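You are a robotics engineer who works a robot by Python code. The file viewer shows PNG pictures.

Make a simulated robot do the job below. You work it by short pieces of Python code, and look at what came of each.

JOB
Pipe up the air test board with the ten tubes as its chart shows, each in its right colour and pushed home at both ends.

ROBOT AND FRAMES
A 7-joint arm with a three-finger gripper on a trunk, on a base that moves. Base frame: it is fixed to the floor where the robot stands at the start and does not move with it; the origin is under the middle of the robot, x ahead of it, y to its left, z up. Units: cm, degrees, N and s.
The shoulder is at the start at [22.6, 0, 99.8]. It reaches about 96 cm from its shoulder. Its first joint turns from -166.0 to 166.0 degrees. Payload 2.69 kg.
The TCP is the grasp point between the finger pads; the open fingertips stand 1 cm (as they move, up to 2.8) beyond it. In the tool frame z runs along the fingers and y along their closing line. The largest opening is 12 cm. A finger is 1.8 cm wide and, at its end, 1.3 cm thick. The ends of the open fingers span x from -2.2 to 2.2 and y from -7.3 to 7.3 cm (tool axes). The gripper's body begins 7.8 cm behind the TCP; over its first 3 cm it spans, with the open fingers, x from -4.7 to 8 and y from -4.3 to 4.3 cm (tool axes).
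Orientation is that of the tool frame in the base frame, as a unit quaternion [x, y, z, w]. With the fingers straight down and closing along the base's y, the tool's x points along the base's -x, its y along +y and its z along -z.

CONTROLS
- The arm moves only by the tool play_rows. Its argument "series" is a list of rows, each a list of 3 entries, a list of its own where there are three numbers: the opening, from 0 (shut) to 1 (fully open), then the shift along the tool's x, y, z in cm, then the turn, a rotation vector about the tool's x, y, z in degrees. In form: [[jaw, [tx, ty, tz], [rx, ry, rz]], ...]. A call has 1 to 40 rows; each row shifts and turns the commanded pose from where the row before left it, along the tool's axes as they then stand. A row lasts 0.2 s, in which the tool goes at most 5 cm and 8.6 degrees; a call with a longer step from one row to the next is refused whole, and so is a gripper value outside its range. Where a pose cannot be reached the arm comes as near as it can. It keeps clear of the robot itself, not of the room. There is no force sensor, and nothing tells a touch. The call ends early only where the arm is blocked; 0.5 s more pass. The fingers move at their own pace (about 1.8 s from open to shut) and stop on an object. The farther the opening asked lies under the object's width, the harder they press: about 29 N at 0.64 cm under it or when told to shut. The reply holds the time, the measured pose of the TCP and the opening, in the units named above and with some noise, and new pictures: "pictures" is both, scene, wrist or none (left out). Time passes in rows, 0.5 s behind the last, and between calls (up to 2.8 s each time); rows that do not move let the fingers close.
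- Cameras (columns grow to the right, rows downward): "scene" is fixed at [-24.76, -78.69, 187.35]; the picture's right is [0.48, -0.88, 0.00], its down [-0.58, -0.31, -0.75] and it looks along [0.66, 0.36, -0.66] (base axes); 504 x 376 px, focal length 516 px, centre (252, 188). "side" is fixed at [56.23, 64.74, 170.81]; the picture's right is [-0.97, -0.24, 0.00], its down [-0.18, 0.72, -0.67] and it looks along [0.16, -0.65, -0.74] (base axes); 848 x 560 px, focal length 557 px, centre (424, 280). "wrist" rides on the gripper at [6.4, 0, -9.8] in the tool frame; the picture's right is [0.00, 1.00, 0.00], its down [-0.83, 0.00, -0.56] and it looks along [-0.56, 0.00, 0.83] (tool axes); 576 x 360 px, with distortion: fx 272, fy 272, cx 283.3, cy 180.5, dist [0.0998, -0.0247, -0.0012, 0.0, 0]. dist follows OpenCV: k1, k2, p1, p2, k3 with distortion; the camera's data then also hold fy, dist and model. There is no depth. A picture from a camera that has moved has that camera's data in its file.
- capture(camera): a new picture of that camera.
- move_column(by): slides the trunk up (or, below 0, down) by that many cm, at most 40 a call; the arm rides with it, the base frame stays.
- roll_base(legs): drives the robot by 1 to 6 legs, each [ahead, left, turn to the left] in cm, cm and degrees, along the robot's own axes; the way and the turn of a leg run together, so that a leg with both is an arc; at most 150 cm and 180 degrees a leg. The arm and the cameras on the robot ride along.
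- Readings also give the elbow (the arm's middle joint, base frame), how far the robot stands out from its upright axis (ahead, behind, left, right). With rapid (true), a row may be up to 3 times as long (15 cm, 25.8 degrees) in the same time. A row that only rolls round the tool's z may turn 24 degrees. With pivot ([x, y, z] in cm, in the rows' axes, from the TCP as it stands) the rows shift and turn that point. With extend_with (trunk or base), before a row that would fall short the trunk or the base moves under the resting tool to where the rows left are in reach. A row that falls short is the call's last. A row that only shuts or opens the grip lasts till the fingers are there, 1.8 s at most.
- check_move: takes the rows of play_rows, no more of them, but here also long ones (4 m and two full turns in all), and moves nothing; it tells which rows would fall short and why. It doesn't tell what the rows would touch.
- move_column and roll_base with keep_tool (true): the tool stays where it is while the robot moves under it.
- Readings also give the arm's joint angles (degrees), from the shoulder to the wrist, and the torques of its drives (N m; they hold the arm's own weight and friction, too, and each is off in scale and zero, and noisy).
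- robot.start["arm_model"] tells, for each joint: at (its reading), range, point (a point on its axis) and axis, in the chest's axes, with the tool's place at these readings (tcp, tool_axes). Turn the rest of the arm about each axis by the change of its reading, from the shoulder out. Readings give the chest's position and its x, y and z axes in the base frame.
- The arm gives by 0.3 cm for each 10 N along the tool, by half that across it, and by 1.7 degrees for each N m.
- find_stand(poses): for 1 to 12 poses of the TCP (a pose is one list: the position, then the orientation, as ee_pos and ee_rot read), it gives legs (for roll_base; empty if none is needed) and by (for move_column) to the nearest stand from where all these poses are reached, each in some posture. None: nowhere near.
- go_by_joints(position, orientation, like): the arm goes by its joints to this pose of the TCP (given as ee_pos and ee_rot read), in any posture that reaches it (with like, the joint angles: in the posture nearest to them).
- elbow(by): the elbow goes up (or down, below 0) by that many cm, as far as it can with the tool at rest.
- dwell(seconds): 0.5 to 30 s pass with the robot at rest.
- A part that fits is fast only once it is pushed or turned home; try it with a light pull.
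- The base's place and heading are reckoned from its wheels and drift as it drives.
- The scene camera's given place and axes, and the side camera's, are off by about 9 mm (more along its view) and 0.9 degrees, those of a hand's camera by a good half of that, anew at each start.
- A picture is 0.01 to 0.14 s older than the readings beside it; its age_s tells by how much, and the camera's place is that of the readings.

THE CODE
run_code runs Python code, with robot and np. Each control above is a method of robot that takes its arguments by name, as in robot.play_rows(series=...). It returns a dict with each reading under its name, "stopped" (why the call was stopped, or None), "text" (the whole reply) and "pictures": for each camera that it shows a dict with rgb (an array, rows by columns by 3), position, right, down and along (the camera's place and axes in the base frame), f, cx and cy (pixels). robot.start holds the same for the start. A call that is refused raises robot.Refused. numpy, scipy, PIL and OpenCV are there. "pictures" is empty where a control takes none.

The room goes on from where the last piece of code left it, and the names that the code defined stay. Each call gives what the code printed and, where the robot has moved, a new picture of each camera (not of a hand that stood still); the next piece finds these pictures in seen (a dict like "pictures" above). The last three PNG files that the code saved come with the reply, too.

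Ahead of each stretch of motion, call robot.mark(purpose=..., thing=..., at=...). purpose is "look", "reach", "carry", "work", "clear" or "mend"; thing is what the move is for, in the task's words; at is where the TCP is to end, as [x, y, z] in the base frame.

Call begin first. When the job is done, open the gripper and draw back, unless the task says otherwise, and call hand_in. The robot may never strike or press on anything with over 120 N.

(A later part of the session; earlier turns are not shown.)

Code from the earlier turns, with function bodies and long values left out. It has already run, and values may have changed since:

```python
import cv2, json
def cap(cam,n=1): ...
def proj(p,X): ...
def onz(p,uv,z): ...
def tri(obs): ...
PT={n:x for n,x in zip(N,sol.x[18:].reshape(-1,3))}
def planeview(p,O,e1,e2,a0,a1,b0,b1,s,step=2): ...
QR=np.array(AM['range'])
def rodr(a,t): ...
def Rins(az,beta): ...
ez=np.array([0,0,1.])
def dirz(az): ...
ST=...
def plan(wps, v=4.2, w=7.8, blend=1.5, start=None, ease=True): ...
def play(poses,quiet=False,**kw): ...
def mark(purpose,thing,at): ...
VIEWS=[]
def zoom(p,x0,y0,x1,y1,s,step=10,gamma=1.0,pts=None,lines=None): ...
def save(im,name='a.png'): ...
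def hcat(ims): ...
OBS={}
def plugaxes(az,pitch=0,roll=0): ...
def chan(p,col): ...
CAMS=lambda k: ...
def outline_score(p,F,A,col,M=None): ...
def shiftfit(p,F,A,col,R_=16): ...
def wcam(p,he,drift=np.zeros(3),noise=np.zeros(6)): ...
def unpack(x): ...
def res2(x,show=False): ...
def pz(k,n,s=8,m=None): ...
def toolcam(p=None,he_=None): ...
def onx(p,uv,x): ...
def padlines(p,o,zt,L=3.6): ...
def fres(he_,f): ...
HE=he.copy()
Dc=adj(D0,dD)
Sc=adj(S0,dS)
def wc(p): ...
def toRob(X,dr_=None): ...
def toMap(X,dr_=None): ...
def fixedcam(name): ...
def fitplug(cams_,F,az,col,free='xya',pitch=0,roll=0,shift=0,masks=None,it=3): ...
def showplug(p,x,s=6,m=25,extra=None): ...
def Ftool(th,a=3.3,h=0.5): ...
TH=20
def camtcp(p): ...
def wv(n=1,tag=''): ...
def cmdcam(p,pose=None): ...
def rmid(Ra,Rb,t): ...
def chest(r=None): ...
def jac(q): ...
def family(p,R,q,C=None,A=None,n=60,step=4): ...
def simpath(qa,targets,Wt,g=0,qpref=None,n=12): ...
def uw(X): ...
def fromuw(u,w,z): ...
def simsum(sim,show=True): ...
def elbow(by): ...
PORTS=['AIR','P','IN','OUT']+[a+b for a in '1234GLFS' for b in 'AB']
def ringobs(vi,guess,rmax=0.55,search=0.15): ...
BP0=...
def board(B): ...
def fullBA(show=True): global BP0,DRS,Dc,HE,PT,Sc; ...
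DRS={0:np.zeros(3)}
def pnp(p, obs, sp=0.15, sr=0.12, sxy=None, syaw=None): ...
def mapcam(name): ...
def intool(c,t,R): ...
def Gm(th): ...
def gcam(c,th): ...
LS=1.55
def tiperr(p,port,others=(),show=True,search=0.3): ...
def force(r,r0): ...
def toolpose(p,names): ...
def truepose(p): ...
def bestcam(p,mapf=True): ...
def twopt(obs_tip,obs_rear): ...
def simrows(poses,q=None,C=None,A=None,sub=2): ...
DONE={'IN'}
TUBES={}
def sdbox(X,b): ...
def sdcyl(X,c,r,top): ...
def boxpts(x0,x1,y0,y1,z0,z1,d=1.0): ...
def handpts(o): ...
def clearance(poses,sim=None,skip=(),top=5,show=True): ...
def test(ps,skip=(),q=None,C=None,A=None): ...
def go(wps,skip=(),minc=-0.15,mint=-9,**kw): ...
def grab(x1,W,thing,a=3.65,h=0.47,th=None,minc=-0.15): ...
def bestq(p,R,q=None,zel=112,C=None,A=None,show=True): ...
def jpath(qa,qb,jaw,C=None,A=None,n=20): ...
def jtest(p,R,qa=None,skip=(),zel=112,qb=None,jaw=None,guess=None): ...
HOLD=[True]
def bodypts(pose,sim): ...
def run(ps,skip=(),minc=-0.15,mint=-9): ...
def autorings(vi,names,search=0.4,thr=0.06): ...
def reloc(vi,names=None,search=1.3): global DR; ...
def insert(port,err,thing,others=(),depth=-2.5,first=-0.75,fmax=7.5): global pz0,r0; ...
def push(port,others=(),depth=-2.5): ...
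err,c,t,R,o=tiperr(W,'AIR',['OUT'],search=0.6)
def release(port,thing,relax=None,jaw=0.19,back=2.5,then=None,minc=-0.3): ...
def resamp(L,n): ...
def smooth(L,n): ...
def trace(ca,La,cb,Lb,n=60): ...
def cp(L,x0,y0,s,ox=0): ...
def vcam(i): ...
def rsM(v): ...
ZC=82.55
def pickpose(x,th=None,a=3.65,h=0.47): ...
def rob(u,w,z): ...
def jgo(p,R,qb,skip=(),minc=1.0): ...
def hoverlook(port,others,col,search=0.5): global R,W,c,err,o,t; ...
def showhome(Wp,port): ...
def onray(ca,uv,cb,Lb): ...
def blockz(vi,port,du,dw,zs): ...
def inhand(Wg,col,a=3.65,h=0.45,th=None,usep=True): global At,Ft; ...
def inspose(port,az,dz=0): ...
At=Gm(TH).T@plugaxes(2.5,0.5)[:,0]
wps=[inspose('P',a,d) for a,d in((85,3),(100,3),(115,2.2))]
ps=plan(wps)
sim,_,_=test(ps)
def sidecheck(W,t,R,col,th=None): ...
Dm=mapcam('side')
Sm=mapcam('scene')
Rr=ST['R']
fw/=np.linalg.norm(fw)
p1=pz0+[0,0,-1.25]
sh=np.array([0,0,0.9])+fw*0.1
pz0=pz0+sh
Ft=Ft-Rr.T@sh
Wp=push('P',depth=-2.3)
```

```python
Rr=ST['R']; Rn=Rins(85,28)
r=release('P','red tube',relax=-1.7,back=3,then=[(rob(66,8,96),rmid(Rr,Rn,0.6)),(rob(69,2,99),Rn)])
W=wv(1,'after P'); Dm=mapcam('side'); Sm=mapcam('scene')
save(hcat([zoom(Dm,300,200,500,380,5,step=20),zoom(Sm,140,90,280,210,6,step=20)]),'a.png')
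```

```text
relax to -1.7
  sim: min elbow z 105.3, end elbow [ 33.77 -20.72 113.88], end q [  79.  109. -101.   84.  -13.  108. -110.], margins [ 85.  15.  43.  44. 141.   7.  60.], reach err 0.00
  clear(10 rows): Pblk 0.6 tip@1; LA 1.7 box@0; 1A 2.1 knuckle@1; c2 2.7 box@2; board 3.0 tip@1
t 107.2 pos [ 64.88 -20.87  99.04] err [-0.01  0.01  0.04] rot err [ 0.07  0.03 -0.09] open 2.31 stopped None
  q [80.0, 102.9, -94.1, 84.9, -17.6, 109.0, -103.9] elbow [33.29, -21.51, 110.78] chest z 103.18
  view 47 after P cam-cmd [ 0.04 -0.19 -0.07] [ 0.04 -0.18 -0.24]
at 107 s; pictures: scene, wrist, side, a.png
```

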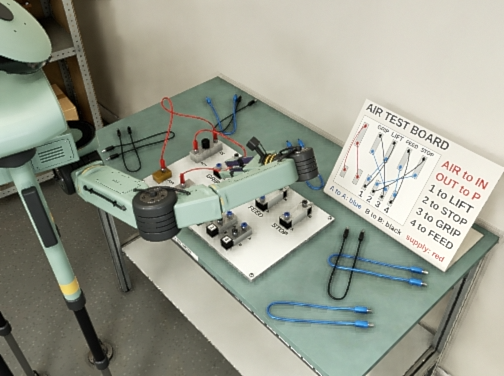

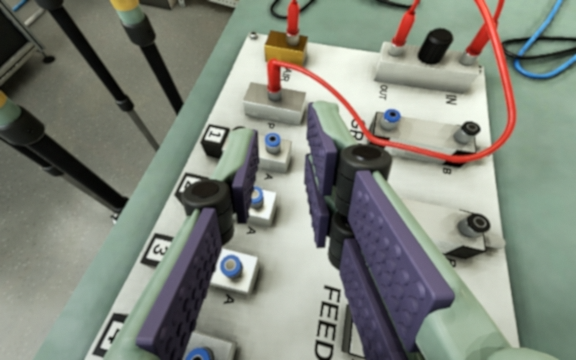

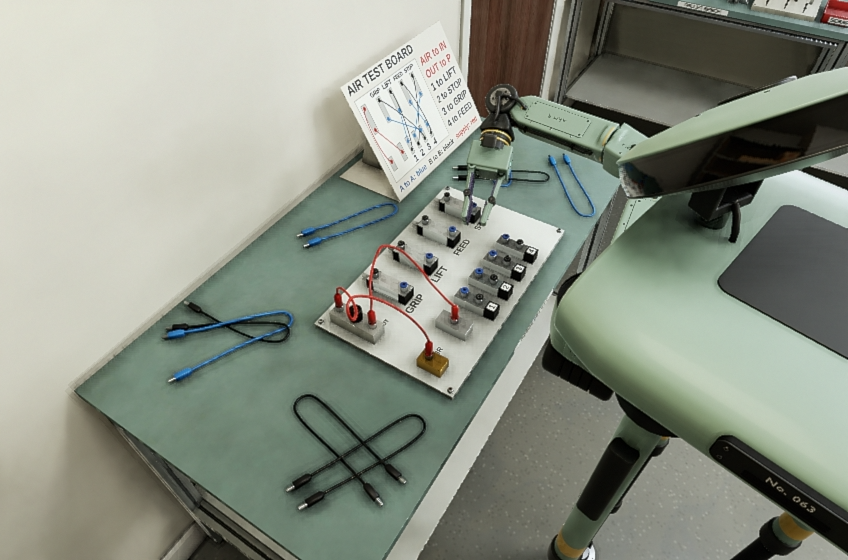

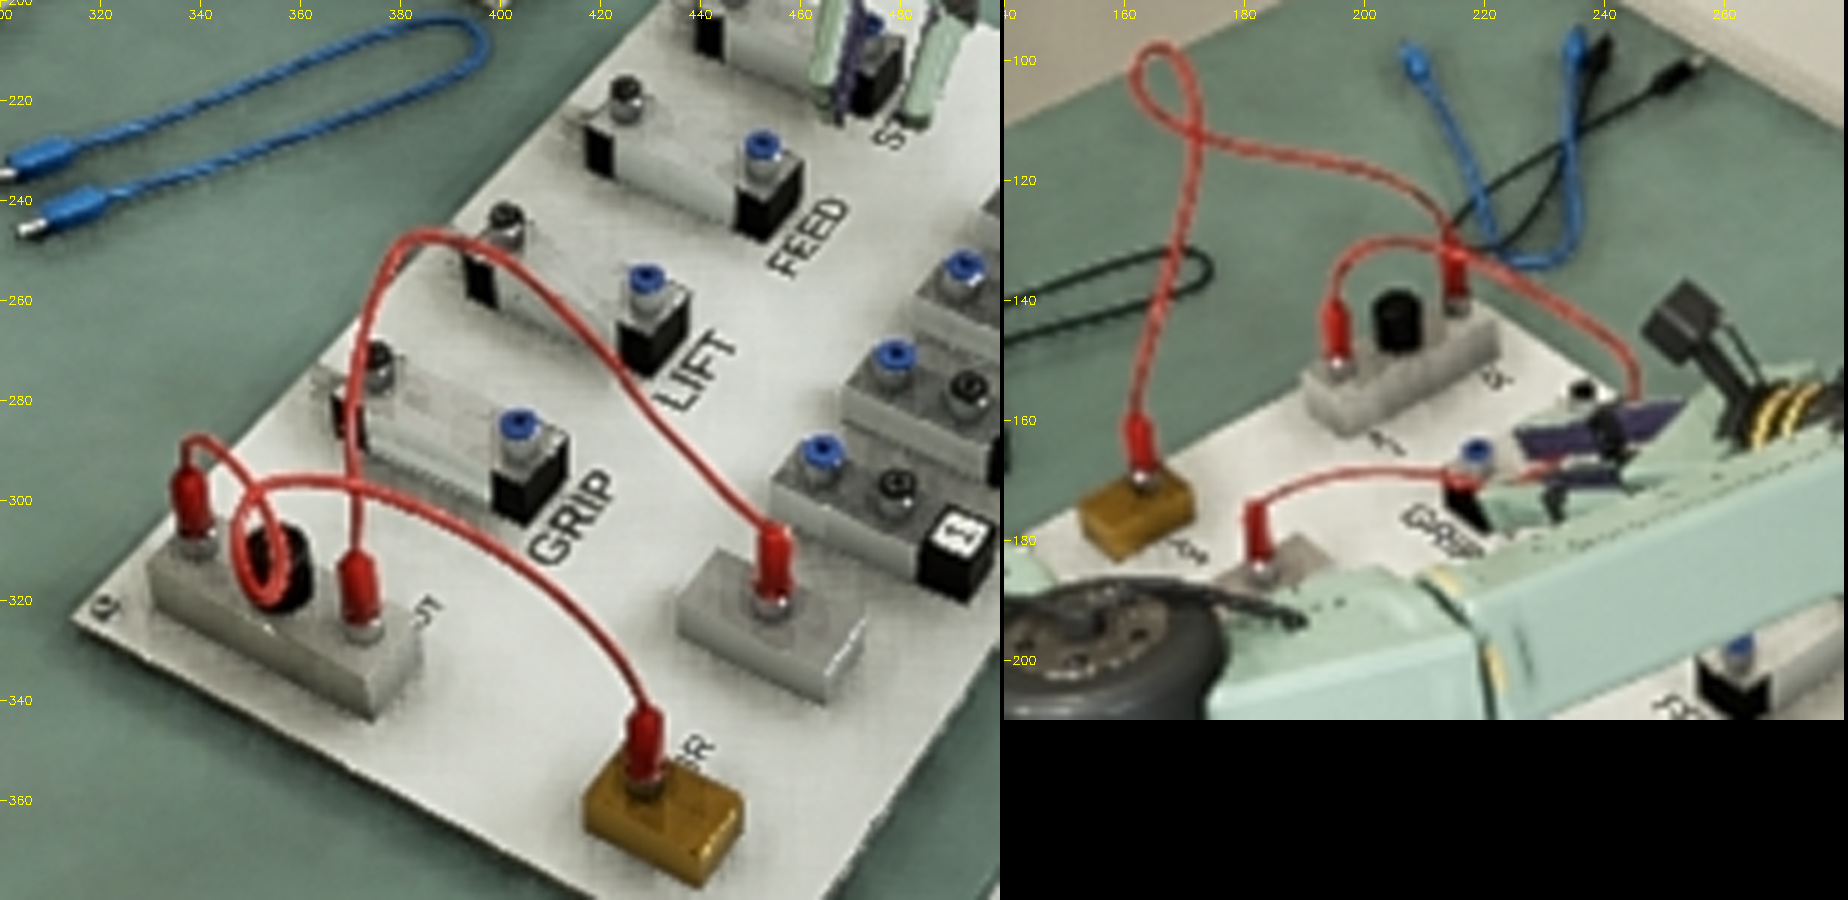

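```python
vi=len(VIEWS)-1; OBS[vi]=autorings(vi,[n for n in PORTS if n not in DONE]); fullBA(False); DR=DRS[ST['epoch']]; UU=dirz(BP0['th']); WW=dirz(BP0['th']+90); UW=np.array([UU,WW,ez])
c=pnp(W,OBS[vi])[0]
TUBES['r1']=trace(Dc,cp([(645,705),(615,650),(540,570),(440,510),(350,483),(255,487),(238,545),(262,605),(282,570),(260,495),(225,450),(197,438),(187,465)],300,200,5),
 Sc,cp([(1138,415),(1160,320),(1185,200),(1196,120),(1182,65),(1158,46),(1134,75),(1153,118),(1218,145),(1310,156),(1390,176),(1440,215),(1452,230)],140,90,6,1004))
T2=trace(Dc,cp([(772,525),(720,480),(660,410),(590,325),(510,255),(430,236),(395,250),(368,310),(355,420)],300,200,5),
 c,[(274,62),(300,69),(335,92),(358,120),(375,140),(420,152),(465,159),(495,148),(511,120),(507,80),(496,35),(482,3)])
TUBES['r2']=np.r_[T2,np.linspace(T2[-1],uw(PT['OUT'])+[0,0,3],8)]
```

```text
rings ['1A', 'GA', 'LB']
cost 30.643846903153452 he [ 0.05  0.15  0.41 -0.02  0.2   0.41] drs [[ 0.   -0.    0.  ]
 [ 0.46  0.14  0.17]
 [ 0.74  0.87  0.83]] {'th': -18.69, 'uVA': 65.348, 'uVB': 61.937, 'wV': 12.26, 'pV': 6.235, 'uCA': 76.372, 'uCB': 83.608, 'wC': 17.775, 'pC': 9.833, 'uIN': 84.201, 'uOUT': 76.162, 'wR': 29.019, 'uAIR': 63.438, 'wAIR': 29.024, 'uP': 63.636, 'wP': 19.295, 'zV': 86.985, 'zC': 87.425, 'zR': 87.615, 'zA': 87.013}
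len 42.6 mean gap 0.14 [[64.0, 29.0, 90.0], [65.0, 29.0, 94.0], [67.0, 30.0, 97.0], [70.0, 32.0, 100.0], [72.0, 34.0, 102.0], [73.0, 37.0, 104.0], [72.0, 39.0, 101.0], [73.0, 36.0, 99.0], [76.0, 34.0, 98.0], [79.0, 32.0, 97.0], [82.0, 30.0, 95.0], [84.0, 29.0, 92.0]]
len 36.2 mean gap 0.24 [[64.0, 19.0, 90.0], [67.0, 18.0, 90.0], [70.0, 17.0, 90.0], [73.0, 15.0, 89.0], [75.0, 13.0, 89.0], [78.0, 12.0, 89.0], [82.0, 12.0, 90.0], [84.0, 14.0, 91.0], [83.0, 17.0, 93.0], [82.0, 19.0, 94.0], [80.0, 22.0, 95.0], [80.0, 25.0, 94.0]]
at 107 s; pictures: none, as the robot has not moved
```

```python
print(T2[24:36].round(1))
i=np.argmin(np.linalg.norm(T2-[82,12,90],axis=1)); tg=T2[i+2]-T2[i-2]; tg/=np.linalg.norm(tg); print(T2[i],tg)
def Rxz(xv,zv):
    xv=np.array(xv,float); xv/=np.linalg.norm(xv); zv=np.array(zv,float); zv-=xv*(zv@xv); zv/=np.linalg.norm(zv); return np.array([xv,np.cross(zv,xv),zv]).T
def rv(u,w,z): return rodr(ez,-np.radians(DR[2]))@fromuw(u,w,z)
Ra=Rxz(rv(tg[0],tg[1],0.1),rv(0,0.3,-1)); pa=rob(*T2[i])-Ra[:,2]*1.6
Rb=Rxz(rv(.78,.62,0),rv(-.4,.55,-.9)); Rc_=Rxz(rv(.78,.62,0.1),rv(-.5,.7,-.65))
pb=rob(74,20,102)-Rb[:,2]*1.6; pc_=rob(65,25,102)-Rc_[:,2]*1.6; pd=rob(59,27,97.5)-Rc_[:,2]*1.6
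ps=plan([(pa-Ra[:,2]*7,Ra,0.25),(pa,Ra)],v=3.5); sim,_,_=test(ps)
ps2=[(pa,Ra,0.0)]+plan([(pa+[-1,1,6],Ra),(pb,Rb),(pc_,Rc_),(pd,Rc_)],start=(pa,Ra,0),v=2.6); sim2,_,_=test(ps2,['r2'],sim[-1][0])
```

```text
[[81.6 12.  90. ]
 [82.3 12.4 90.2]
 [82.9 12.9 90.5]
 [83.4 13.5 90.7]
 [83.7 14.2 90.9]
 [83.9 15.  91.2]
 [83.8 15.7 91.5]
 [83.5 16.3 92. ]
 [83.1 16.8 92.5]
 [82.8 17.5 92.9]
 [82.5 18.2 93.3]
 [82.2 18.9 93.6]]
[81.61 12.05 89.96] [0.92 0.29 0.26]
  sim: min elbow z 112.2, end elbow [ 41.3  -22.03 114.36], end q [ 67. 108. -88. 104. -57.  80.   4.], margins [ 82.   6.  50.  43. 107.   8.  69.], reach err 0.00
  clear(16 rows): ~r2 1.0 tip@15; LB 1.5 tip@15; c2 2.0 tip@15; GB 3.4 tip@15; LA 3.5 tip@15
  sim: min elbow z 108.3, end elbow [ 34.14 -22.33 108.29], end q [ 78.  97. -77. 128. -24.  89.   0.], margins [ 86.  16.  60.  19. 107.  11. 166.], reach err 0.00
  clear(16 rows): c2 2.3 tip@0; LB 2.3 tip@0; LA 3.5 tip@0; GB 3.6 tip@0; ~r1 3.7 tip@13
at 107 s; pictures: none, as the robot has not moved
```

```python
import time
Dm=mapcam('side'); Sm=mapcam('scene')
save(zoom(Dm,100,150,760,520,2,step=50),'a.png'); save(zoom(Sm,100,40,504,330,3,step=50),'b.png')
```

```text
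at 108 s; pictures: a.png, b.png
```

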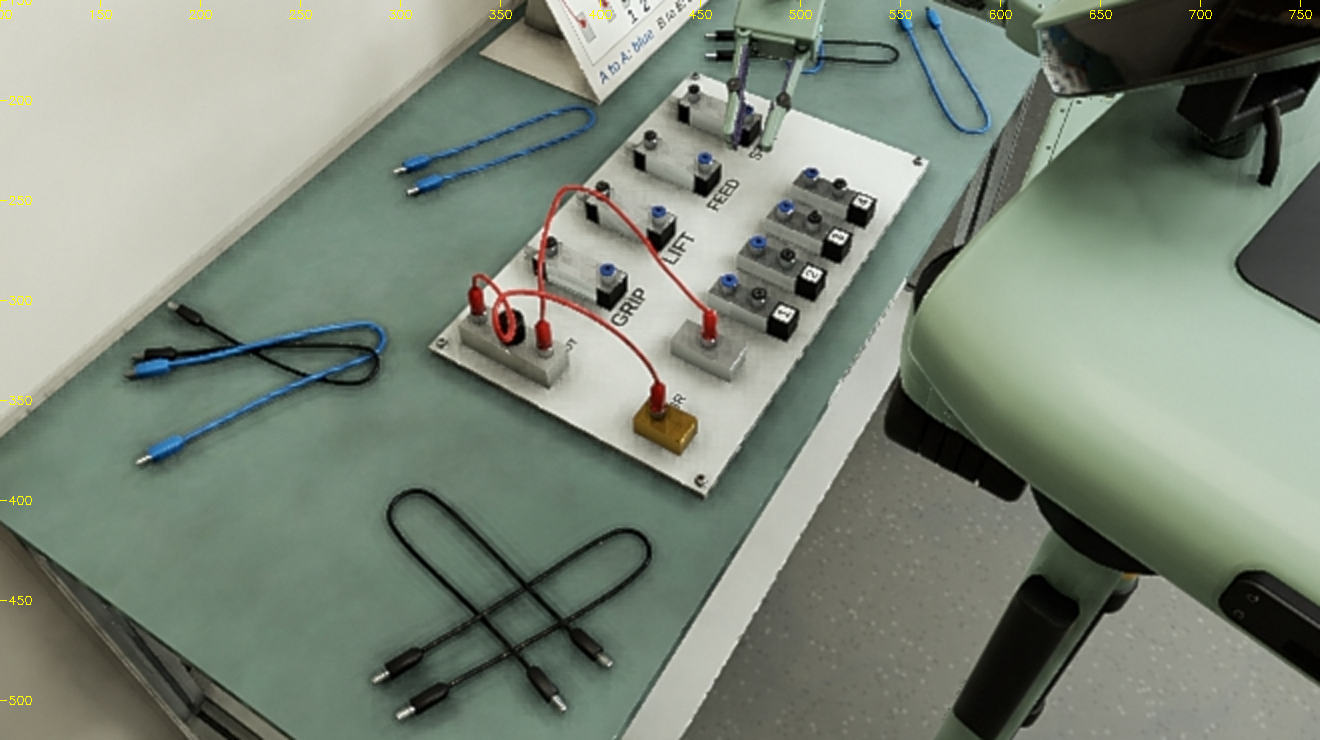

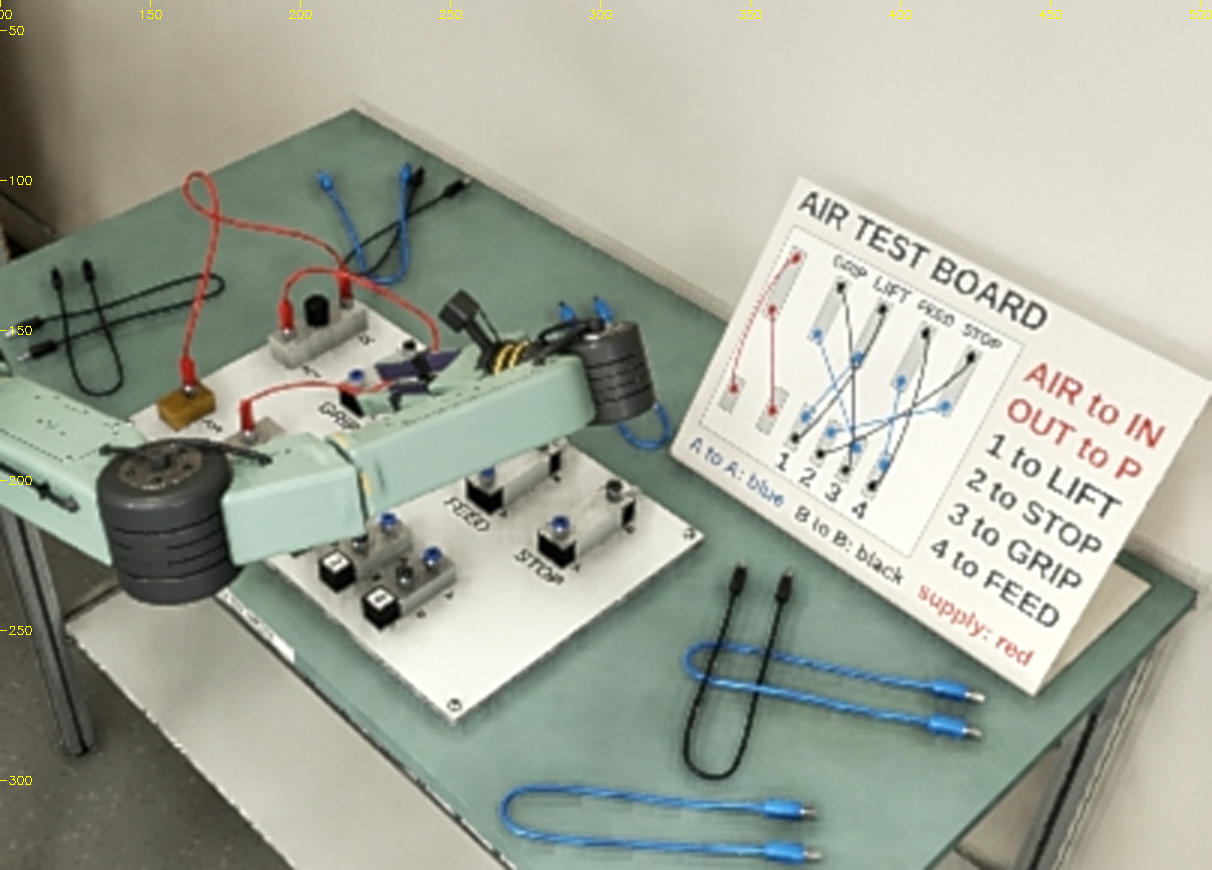

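```python
np.set_printoptions(precision=2,suppress=True,linewidth=200)
print(TUBES['r2'][::3].round(1).tolist())
print(len(ps),len(ps2),ps[-1][0],uw(toMap(ps[-1][0])),ps[-1][2]); print(UW@Ra); print(UW@Rb); print(UW@Rc_)
sim,a,b=test(ps,skip=['r2'])
sim2,a,b=test(ps2,skip=['r2'],q=sim[-1][0])
print([ (uw(toMap(p[0])).round(0).tolist(),round(p[2],2)) for p in ps2])
print(ST['p'],ST['jaw'])
```

```text
[[64.0, 19.1, 90.1], [66.4, 18.5, 90.4], [68.6, 17.5, 90.3], [70.7, 16.2, 89.9], [72.7, 14.8, 89.3], [74.6, 13.4, 88.6], [76.9, 12.5, 88.9], [79.2, 12.0, 89.5], [81.6, 12.0, 90.0], [83.4, 13.5, 90.7], [83.8, 15.7, 91.5], [82.8, 17.5, 92.9], [81.8, 19.5, 94.0], [80.6, 21.4, 94.9], [79.7, 23.6, 94.7], [79.6, 25.0, 93.7], [78.2, 26.7, 92.4], [76.7, 28.4, 91.1]]
16 16 [ 80.03 -16.19  91.49] [81.59 11.58 91.49] 0.25
[[ 0.95  0.3   0.02]
 [ 0.28 -0.91  0.29]
 [ 0.1  -0.27 -0.96]]
[[ 0.79  0.49 -0.37]
 [ 0.61 -0.63  0.48]
 [ 0.   -0.6  -0.8 ]]
[[ 0.79  0.43 -0.44]
 [ 0.61 -0.43  0.67]
 [ 0.1  -0.79 -0.6 ]]
  sim: min elbow z 112.2, end elbow [ 41.3  -22.03 114.36], end q [ 67. 108. -88. 104. -57.  80.   4.], margins [ 82.   6.  50.  43. 107.   8.  69.], reach err 0.00
  clear(16 rows): LB 1.5 tip@15; c2 2.0 tip@15; GB 3.4 tip@15; LA 3.5 tip@15; c1 4.0 tip@15
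  sim: min elbow z 108.3, end elbow [ 34.14 -22.33 108.29], end q [ 78.  97. -77. 128. -24.  89.   0.], margins [ 86.  16.  60.  19. 107.  11. 166.], reach err 0.00
  clear(16 rows): c2 2.3 tip@0; LB 2.3 tip@0; LA 3.5 tip@0; GB 3.6 tip@0; ~r1 3.7 tip@13
[([82.0, 12.0, 91.0], 0.0), ([81.0, 12.0, 93.0], 0.0), ([81.0, 12.0, 95.0], 0.0), ([80.0, 13.0, 97.0], 0.0), ([79.0, 14.0, 99.0], 0.0), ([77.0, 16.0, 100.0], 0.0), ([76.0, 17.0, 102.0], 0.0), ([75.0, 19.0, 103.0], 0.0), ([72.0, 20.0, 103.0], 0.0), ([70.0, 22.0, 103.0], 0.0), ([68.0, 23.0, 103.0], 0.0), ([66.0, 24.0, 103.0], 0.0), ([64.0, 25.0, 101.0], 0.0), ([62.0, 25.0, 100.0], 0.0), ([60.0, 26.0, 99.0], 0.0), ([60.0, 26.0, 98.0], 0.0)]
[ 64.89 -20.88  99.  ] 0.19
at 108 s; pictures: none, as the robot has not moved
```

```python
mark('reach','red tube (slack, to lay it clear of the GRIP ports)',ps[-1][0])
r=run(ps,skip=['r2'])
W=wv(1,'at red slack')
T2=np.array([fromuw(*x) for x in TUBES['r2']])
save(zoom(W,0,0,576,360,2,step=50,lines=[(proj(bestcam(W),T2[5:40]),(255,255,0))]),'a.png')
```

```text
sim: min elbow z 112.2, end elbow [ 41.3  -22.03 114.36], end q [ 67. 108. -88. 104. -57.  80.   4.], margins [ 82.   6.  50.  43. 107.   8.  69.], reach err 0.00
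  clear(16 rows): LB 1.5 tip@15; c2 2.0 tip@15; GB 3.4 tip@15; LA 3.5 tip@15; c1 4.0 tip@15
t 111.2 pos [ 80.19 -16.29  91.5 ] err [ 0.16 -0.1   0.01] rot err [ 0.18 -0.1   0.33] open 2.96 stopped None
  q [66.4, 107.8, -87.6, 103.1, -56.6, 80.8, 3.9] elbow [41.34, -21.9, 114.05] chest z 102.77
  view 48 at red slack cam-cmd [-0.1  -0.09  0.  ] [ 0.08 -0.2   0.22]
at 111 s; pictures: scene, wrist, side, a.png
```

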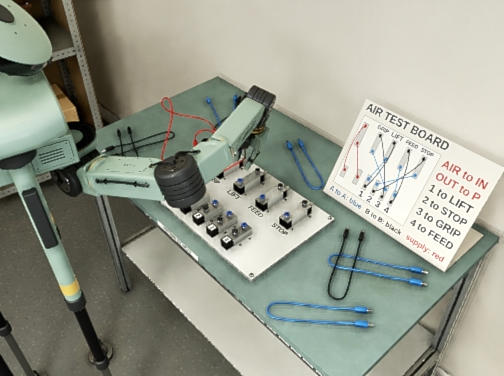

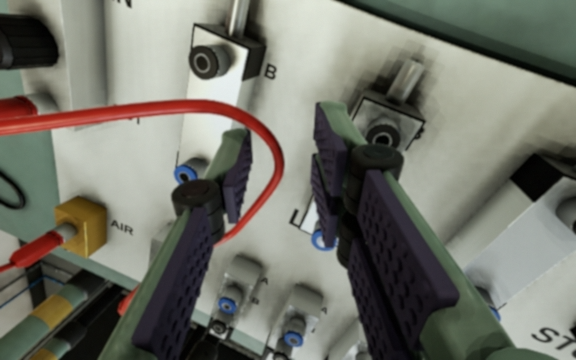

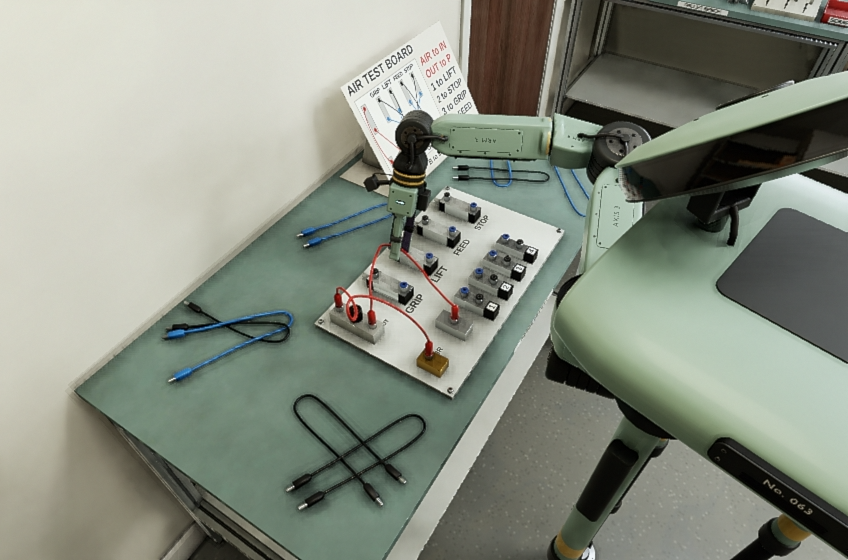

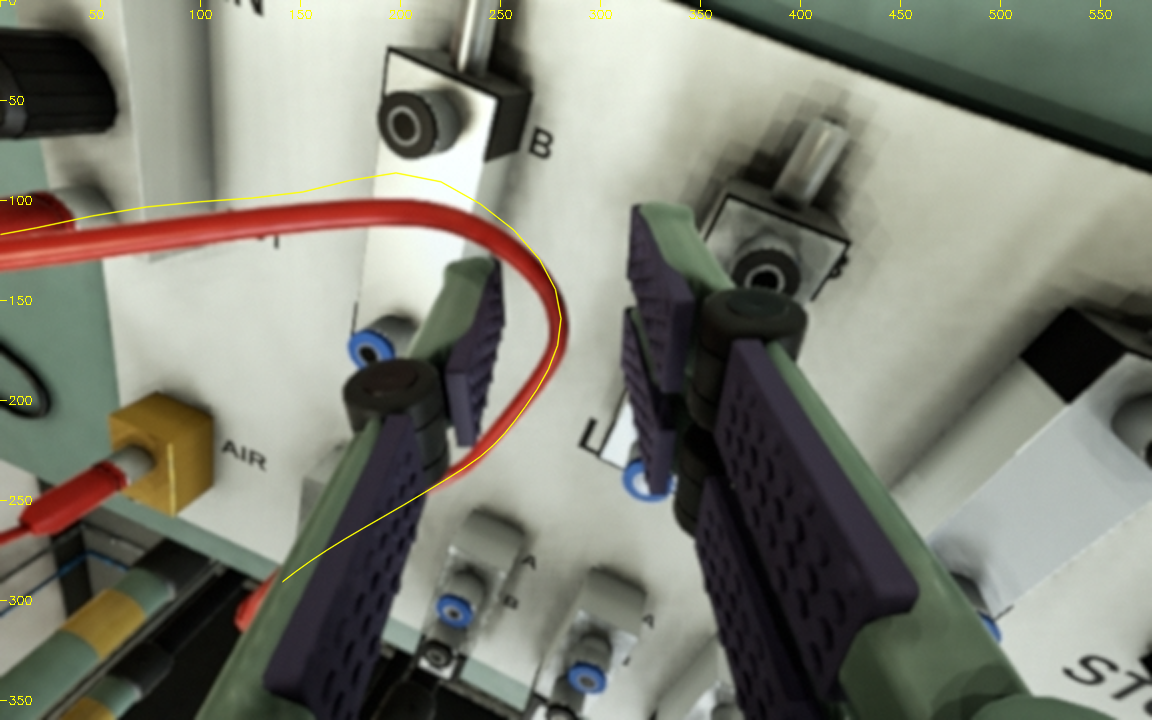

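```python
mark('work','red tube (slack, to lay it clear of the GRIP ports)',ps2[-1][0])
r=run(ps2,skip=['r2'])
W=wv(1,'red slack folded')
Dm=mapcam('side'); Sm=mapcam('scene')
save(hcat([zoom(Dm,320,230,500,390,4,step=20),zoom(Sm,130,80,270,210,5,step=20)]),'a.png')
```

```text
sim: min elbow z 108.1, end elbow [ 34.14 -22.25 108.1 ], end q [ 78.  97. -77. 128. -23.  90.   0.], margins [ 86.  16.  60.  19. 107.  11. 166.], reach err 0.00
  clear(16 rows): c2 2.3 tip@0; LB 2.3 tip@0; LA 3.5 tip@0; GB 3.6 tip@0; ~r1 3.7 tip@13
t 115.4 pos [64.08  4.68 98.39] err [-0.13  0.03 -0.07] rot err [ 0.02  0.02 -0.29] open 0.36 stopped None
  q [77.3, 94.5, -75.4, 128.1, -24.6, 90.7, 3.0] elbow [34.27, -22.61, 106.59] chest z 102.74
  view 49 red slack folded cam-cmd [-0.25 -0.24  0.04] [-0.   -0.06 -0.21]
at 115 s; pictures: scene, wrist, side, a.png
```

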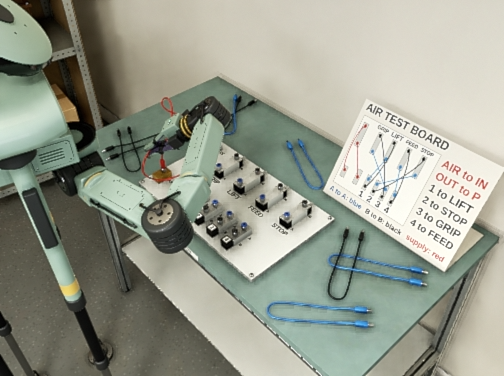

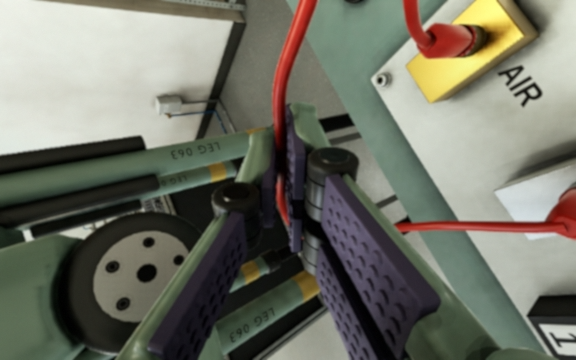

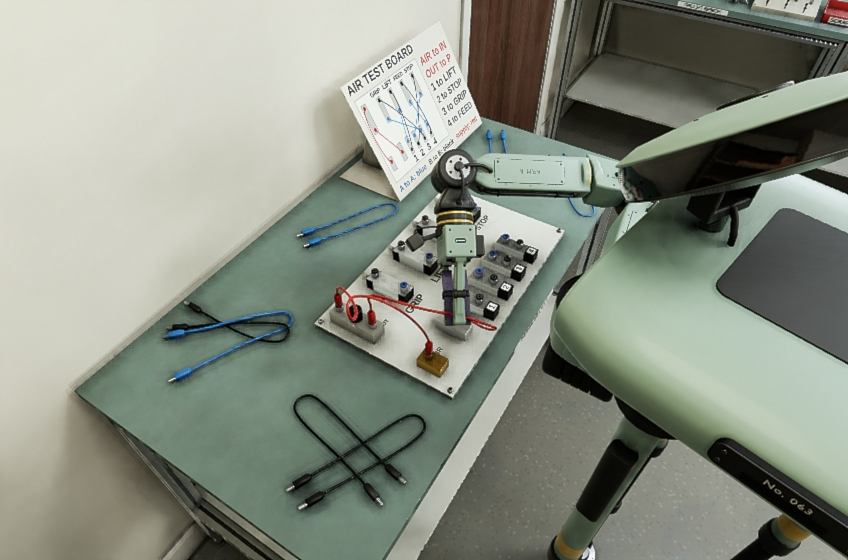

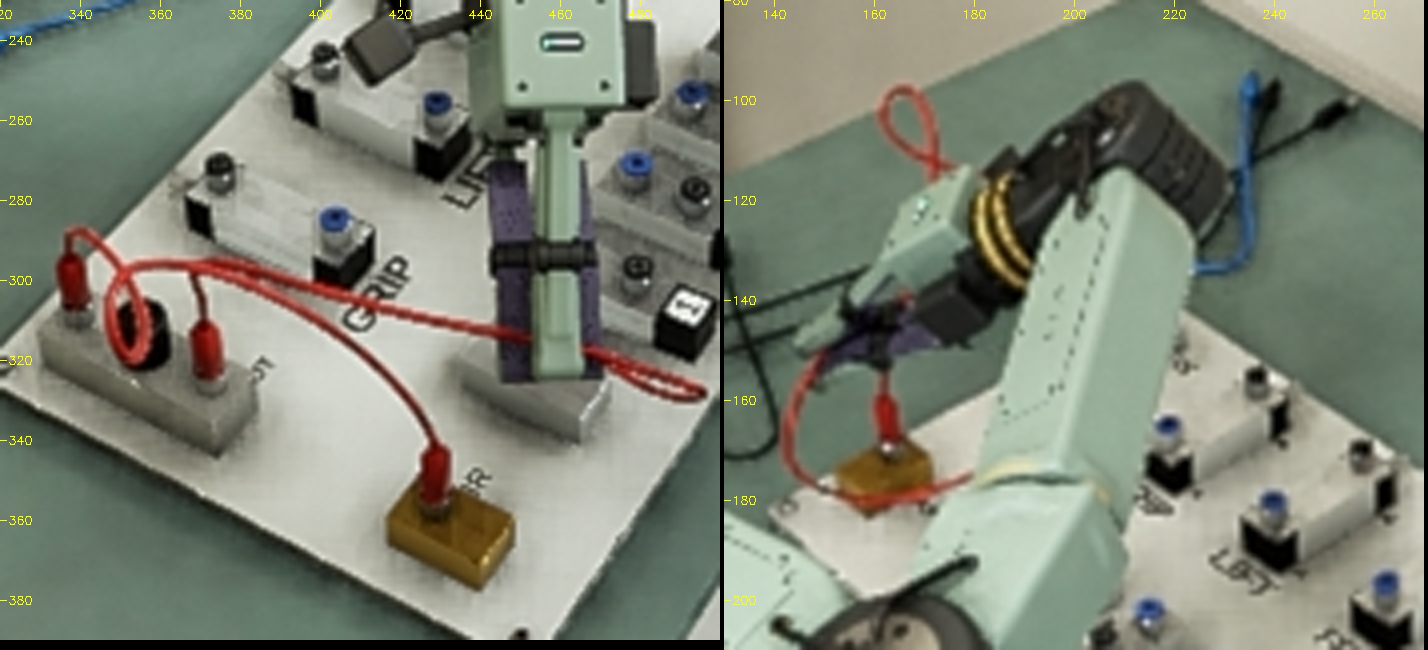

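```python
def mapcamN(name,n=6):
    q=dict(Dc if name=='side' else Sc); q['rgb']=cap(name,n)['rgb']; return q
Dm=mapcamN('side'); Sm=mapcamN('scene')
save(zoom(Dm,155,290,305,390,9,step=10,gamma=.8),'a.png'); save(zoom(Sm,195,85,270,145,14,step=10,gamma=.8),'b.png')
```

```text
at 115 s; pictures: a.png, b.png
```

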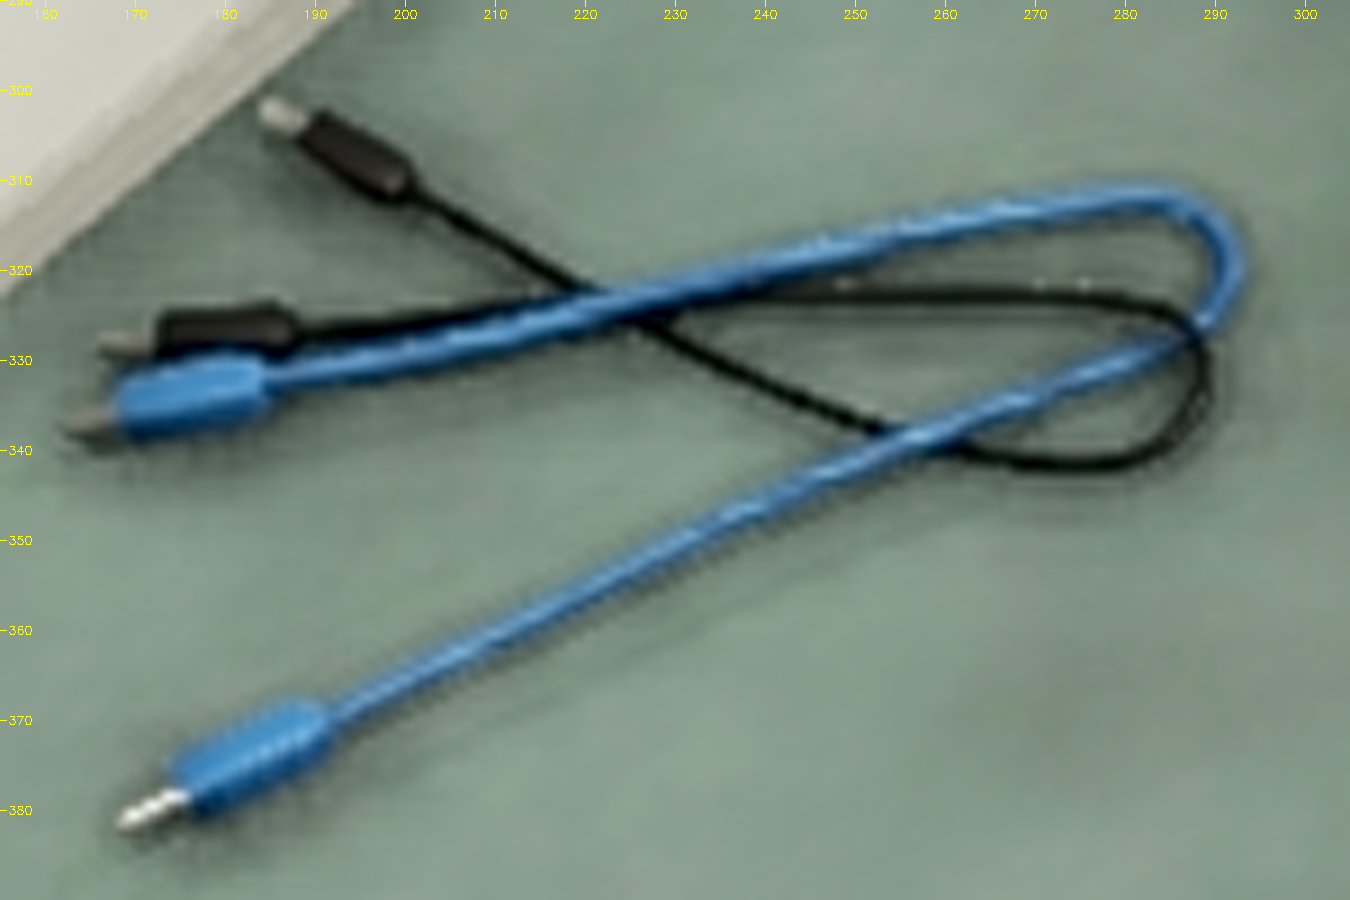

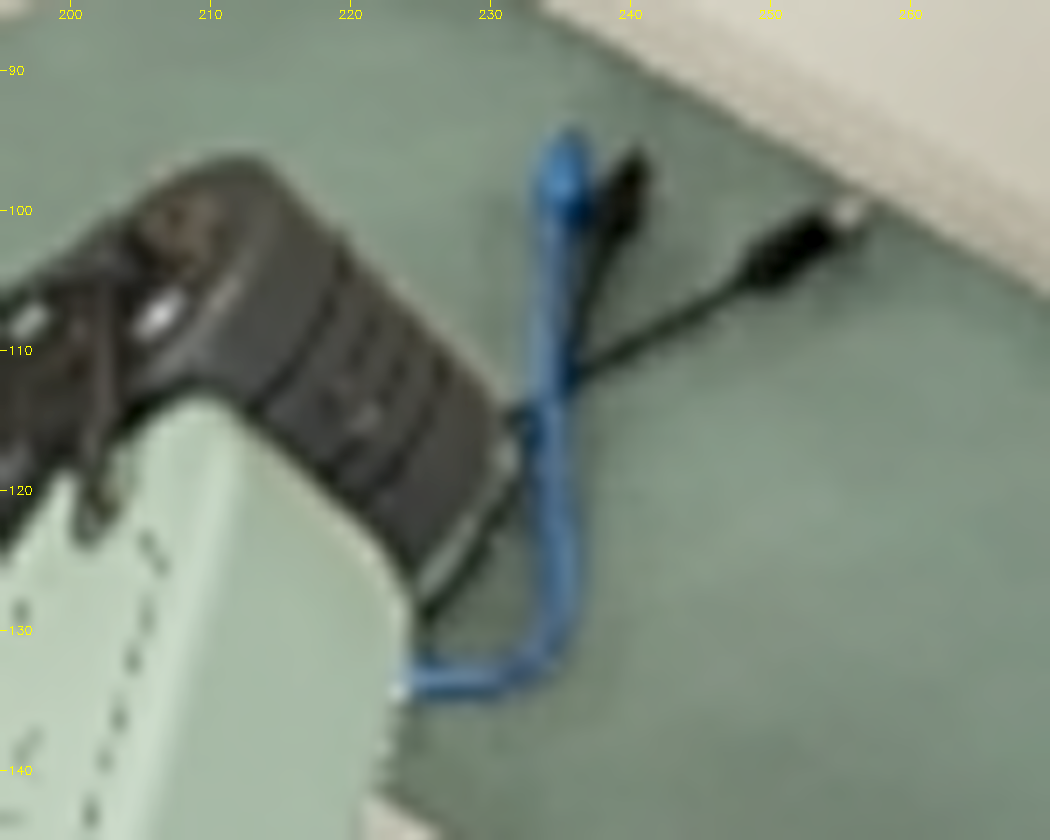

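```python
def sd(a,b): return np.array([155+a/9,290+b/9])
def sc(a,b): return np.array([195+a/14,85+b/14])
for nm_,a_,b_ in [('k3b sleeve',sd(357,157),sc(790,256)),('k3b tip',sd(262,105),sc(868,203)),('k3a sleeve',sd(228,330),sc(622,205)),('b1b sleeve',sd(190,397),sc(562,180))]:
    X,e=tri([(Dm,a_),(Sm,b_)]); print(nm_,X,uw(X),e)
for nm_,a_ in [('k3b tip',sd(260,104)),('k3b rear',sd(408,186)),('k3a tip',sd(100,347)),('k3a rear',sd(298,328)),('b1b tip',sd(62,430)),('b1b rear',sd(265,382)),('b1a tip',sd(120,824)),('b1a rear',sd(325,722)),('blue U',sd(1228,265)),('blk apex',sd(1205,375)),('cross',sd(1190,335))]:
    X=onz(Dm,a_,ZC); print(nm_,X,uw(X))
for nm_,a_,b_,col in [('k3b',sd(260,104),sd(408,186),'k'),('k3a',sd(100,347),sd(298,328),'k'),('b1b',sd(62,430),sd(265,382),'b'),('b1a',sd(120,824),sd(325,722),'b')]:
    a=onz(Dm,a_,ZC); b=onz(Dm,b_,ZC); s=(a-b)/np.linalg.norm(a-b); F=(a+b)/2+s*(2.9-LS)/2; az=np.degrees(np.arctan2(s[1],s[0])); print(nm_,F,uw(F),az)
im=planeview(Dm,[0,0,ZC],-WW,UU,-68,20,52,118,14,step=0)
for u_ in range(55,118,5):
    cv2.putText(im,str(u_),(2,int((118-u_)*14)+4),0,.45,(255,255,0),1)
    for w_ in range(-15,68,5): cv2.drawMarker(im,(int((68-w_)*14),int((118-u_)*14)),(255,255,0),cv2.MARKER_CROSS,5,1)
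for w_ in range(-15,68,5): cv2.putText(im,str(w_),(int((68-w_)*14)-8,12),0,.45,(255,255,0),1)
save(im,'a.png')
```

```text
k3b sleeve [119.84   4.33  83.  ] [112.13  42.5   83.  ] [np.float64(0.7817392137118684), np.float64(0.42438994090983584)]
k3b tip [122.66   3.54  83.28] [115.06  42.66  83.28] [np.float64(1.142600514423121), np.float64(0.6188433797511104)]
k3a sleeve [120.03   9.6   83.02] [110.62  47.56  83.02] [np.float64(0.47006198230255686), np.float64(0.24504944200913617)]
b1b sleeve [119.9   11.5   83.21] [109.89  49.31  83.21] [np.float64(1.1632747033440691), np.float64(0.5977265301271413)]
k3b tip [123.     3.19  82.55] [115.49  42.44  82.55]
k3b rear [118.4    4.67  82.55] [110.66  42.36  82.55]
k3a tip [122.81  10.45  82.55] [112.99  49.26  82.55]
k3a rear [118.76   8.97  82.55] [109.63  46.55  82.55]
b1b tip [122.39  12.72  82.55] [111.87  51.27  82.55]
b1b rear [118.71  10.51  82.55] [109.08  47.99  82.55]
b1a tip [115.74  21.53  82.55] [102.74  57.49  82.55]
b1a rear [112.87  18.31  82.55] [101.05  53.51  82.55]
blue U [99.14  2.59 82.55] [93.08 34.23 82.55]
blk apex [98.43  5.62 82.55] [91.44 36.87 82.55]
cross [99.19  4.65 82.55] [92.47 36.19 82.55]
k3b [121.34   3.72  82.55] [113.75  42.41  82.55] -17.775262344565554
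k3a [121.42   9.94  82.55] [111.83  48.33  82.55] 20.132877917685303
b1b [121.13  11.96  82.55] [110.91  50.14  82.55] 30.912108715191376
b1a [114.76  20.43  82.55] [102.16  56.12  82.55] 48.29715391501864
at 115 s; pictures: a.png
```

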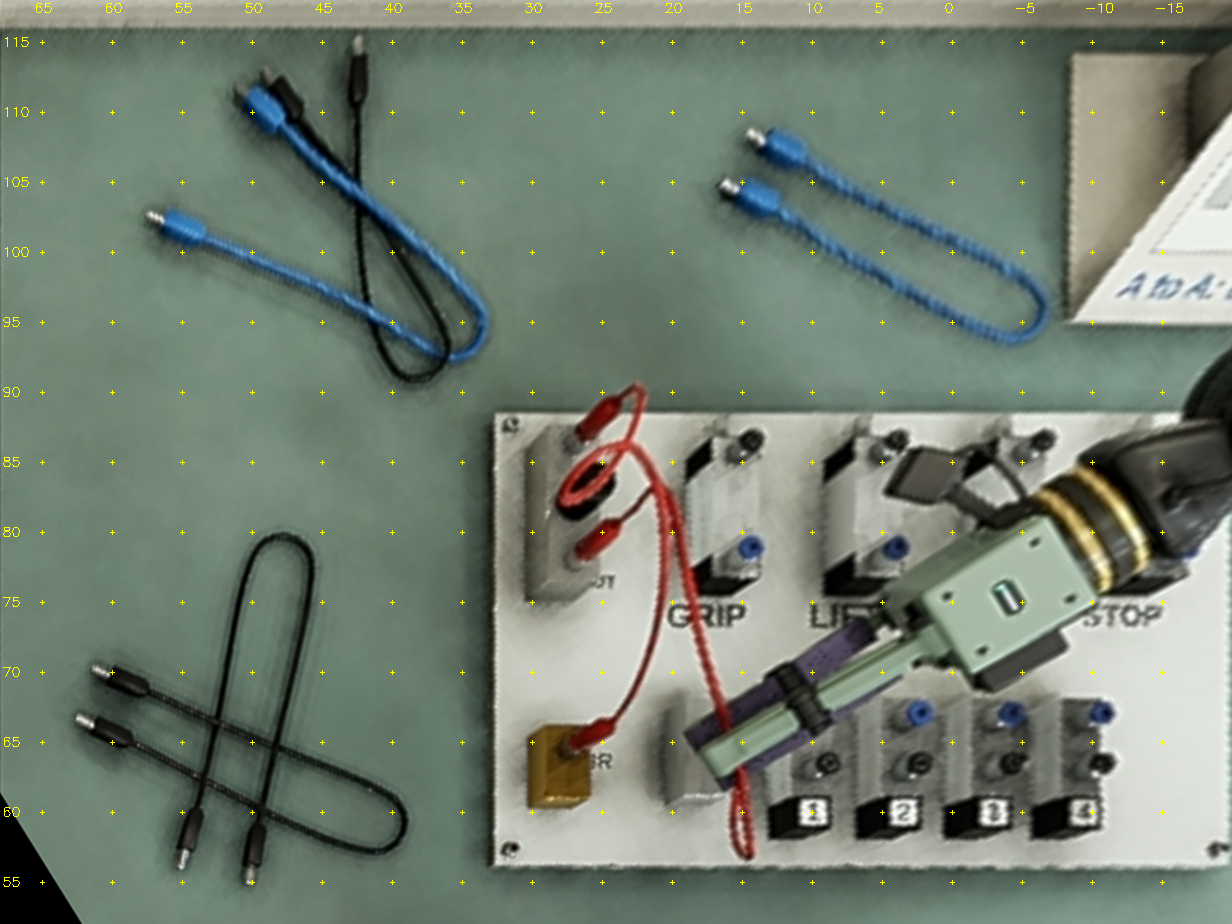

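```python
xs={}
for n_,F_ in [('b2a',[103.5,-18.7,ZC]),('b2b',[106.2,-21.6,ZC])]:
    x,e,E=fitplug([Dm],F_,45,'b',shift=5); xs[n_]=x; print(n_,x,uw(x[:3]),e)
save(hcat([showplug(Dm,xs[n_],14,12) for n_ in xs]),'a.png')
print(QR.T)
pp,Rp=pickpose(xs['b2a']); p0,R0=ST['p'],ST['R']
Rm=rmid(R0,Rp,.5); print(UW@Rm)
ps=[(p0,R0,0.3)]
ps+=plan([(p0-R0[:,2]*5.5,R0,.3),(rob(84,14,104),Rm,.22),(pp+[0,0,7],Rp),(pp+[0,0,3],Rp)],start=ps[-1],blend=2)
sim,a,b=test(ps,skip=['r2'])
print([s[0].round(0).tolist() for s in sim[::4]])
```

```text
b2a [103.62 -19.27  82.55  46.53   0.     0.  ] [104.33  14.95  82.55] 0.430751193803881
b2b [106.38 -22.18  82.55  44.47   0.     0.  ] [107.88  13.08  82.55] 0.5256382978622653
[[-164.  -66. -147.    2. -164. -115. -172.]
 [ 164.  124.  147.  147.  164.  115.  172.]]
[[ 0.75 -0.66  0.03]
 [-0.48 -0.51  0.71]
 [-0.45 -0.55 -0.7 ]]
  sim: min elbow z 106.5, end elbow [ 60.49 -18.03 111.72], end q [  33.  106. -105.   58.  -51.   75.  120.], margins [ 87.  12.  42.  19. 113.  18.  52.], reach err 0.00
  clear(25 rows): table 3.1 tip@24; ~r1 3.6 tip@0; AIR 4.5 tip@0; P 6.8 knuckle@0; AIRblk 8.9 tip@0
[[77.0, 95.0, -75.0, 128.0, -25.0, 91.0, 3.0], [75.0, 101.0, -77.0, 112.0, -21.0, 95.0, 9.0], [72.0, 108.0, -83.0, 99.0, -20.0, 89.0, 27.0], [65.0, 112.0, -87.0, 87.0, -24.0, 84.0, 51.0], [56.0, 112.0, -93.0, 80.0, -34.0, 76.0, 79.0], [42.0, 111.0, -100.0, 67.0, -45.0, 75.0, 108.0], [33.0, 106.0, -105.0, 58.0, -51.0, 75.0, 120.0]]
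at 115 s; pictures: a.png
```

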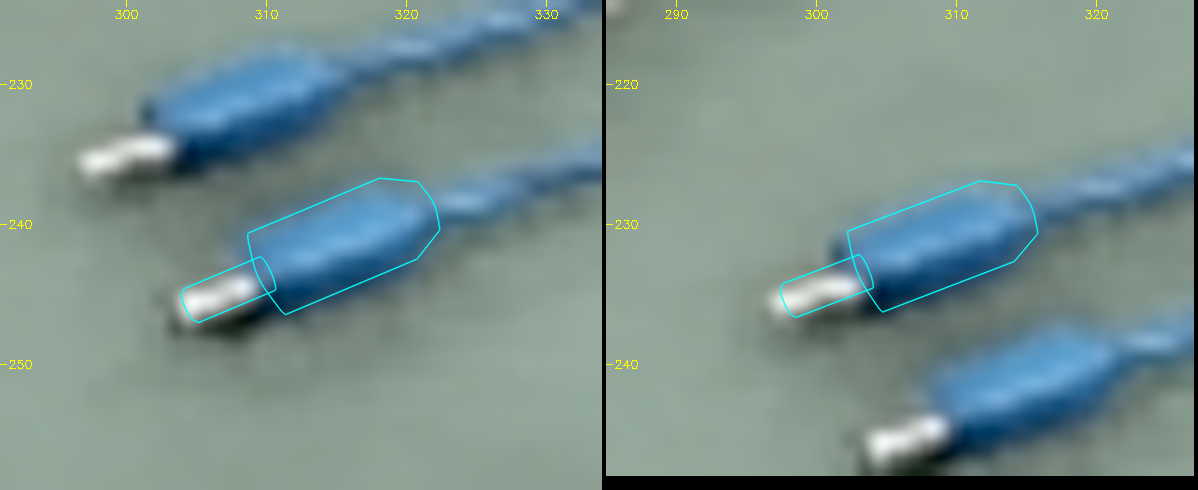

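```python
print(Ft,At)
Ft0=np.array([-1.4,0,3.6]); At0=np.array([-np.cos(np.radians(20)),0,np.sin(np.radians(20))]); Ft,At=Ft0.copy(),At0.copy()
HOLD[0]=True
q1=sim[-1][0]
pl=pp+[0,0,14]+fromuw(-6,-2,0); Rl=Rp
s1=simrows(plan([(pl,Rl)],start=(pp+[0,0,3],Rp,0)),q1); q2=s1[-1][0]; print(q2.round(0))
for az in (41,55,71):
    pi_,Ri=inspose('3A',az,9)
    qb=bestq(pi_,Ri,np.array([80,103,-94,85,-18,109,-104.]))
    jtest(pi_,Ri,qa=q2,qb=qb,jaw=0,skip=['r2'])
    pe,Re=inspose('3A',az,-1.55)
    test(plan([(pe,Re)],start=(pi_,Ri,0)),skip=['3A','r2'],q=qb)
HOLD[0]=False
```

```text
[-1.16  0.07  3.38] [-0.94  0.04  0.35]
[ 44. 113. -93.  67. -51.  84. 125.]
  bestq [111. 105. -94. 102.  -6.  80. -94.] [ 17.35 -11.44 111.53]
  joint path uwz [[94.0, 6.0, 98.0], [88.0, 3.0, 97.0], [83.0, -0.0, 97.0], [78.0, -2.0, 97.0], [73.0, -3.0, 98.0], [68.0, -4.0, 99.0], [63.0, -4.0, 100.0]]
  sim: min elbow z 111.5, end elbow [ 17.35 -11.44 111.53], end q [111. 105. -94. 102.  -6.  80. -94.], margins [ 53.  12.  53.  45. 115.  31.  58.], reach err 0.00
  clear(20 rows): FB 5.7 tip@8; FA 6.2 tip@11; LB 7.0 plug@6; c3 7.2 tip@7; LA 7.7 plug@9
  sim: min elbow z 106.2, end elbow [ 17.29 -12.71 106.22], end q [ 109.   97. -103.  102.  -14.   76. -100.], margins [ 54.  20.  44.  44. 150.  35.  72.], reach err 0.00
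  clear(5 rows): v3 0.0 plug@4; 4A 0.8 knuckle@4; 3B 1.0 tip@4; 4B 1.4 knuckle@4; v4 2.1 tip@4
  bestq [101. 105. -97.  92.  -6.  94. -99.] [ 21.9  -15.53 111.66]
  joint path uwz [[94.0, 6.0, 98.0], [89.0, 3.0, 97.0], [83.0, 1.0, 97.0], [78.0, -1.0, 97.0], [73.0, -3.0, 98.0], [68.0, -3.0, 99.0], [64.0, -4.0, 100.0]]
  sim: min elbow z 111.7, end elbow [ 21.9  -15.53 111.66], end q [101. 105. -97.  92.  -6.  94. -99.], margins [ 63.  12.  50.  55. 115.  21.  58.], reach err 0.00
  clear(20 rows): FB 5.9 tip@8; FA 6.4 tip@11; LB 7.0 plug@6; c3 7.3 tip@8; LA 7.6 plug@9
  sim: min elbow z 106.3, end elbow [ 21.93 -16.72 106.31], end q [  99.   97. -104.   93.  -14.   89. -105.], margins [ 64.  20.  43.  54. 150.  22.  67.], reach err 0.00
  clear(5 rows): v3 0.0 plug@4; 4A 0.7 knuckle@4; 3B 0.9 tip@4; v4 2.2 tip@4; 4B 2.3 knuckle@4
  bestq [  89.  105. -100.   83.   -7.  108. -105.] [ 27.72 -19.1  111.72]
  joint path uwz [[94.0, 7.0, 98.0], [89.0, 4.0, 97.0], [84.0, 1.0, 97.0], [79.0, -0.0, 97.0], [74.0, -2.0, 98.0], [69.0, -3.0, 99.0], [65.0, -4.0, 100.0]]
  sim: min elbow z 111.7, end elbow [ 27.72 -19.1  111.72], end q [  89.  105. -100.   83.   -7.  108. -105.], margins [ 75.  12.  47.  64. 115.   7.  58.], reach err 0.00
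  clear(20 rows): FB 6.3 tip@8; FA 6.7 tip@12; LB 6.8 plug@6; LA 7.5 plug@9; c3 7.6 tip@8
  sim: min elbow z 107.3, end elbow [ 28.17 -20.25 107.26], end q [  88.   99. -108.   83.  -14.  103. -113.], margins [ 75.  19.  39.  64. 150.   8.  59.], reach err 0.00
  clear(5 rows): v3 0.0 plug@4; 3B 1.1 tip@4; 4A 1.2 knuckle@4; 4B 2.2 knuckle@4; v4 2.3 knuckle@4
at 115 s; pictures: none, as the robot has not moved
```

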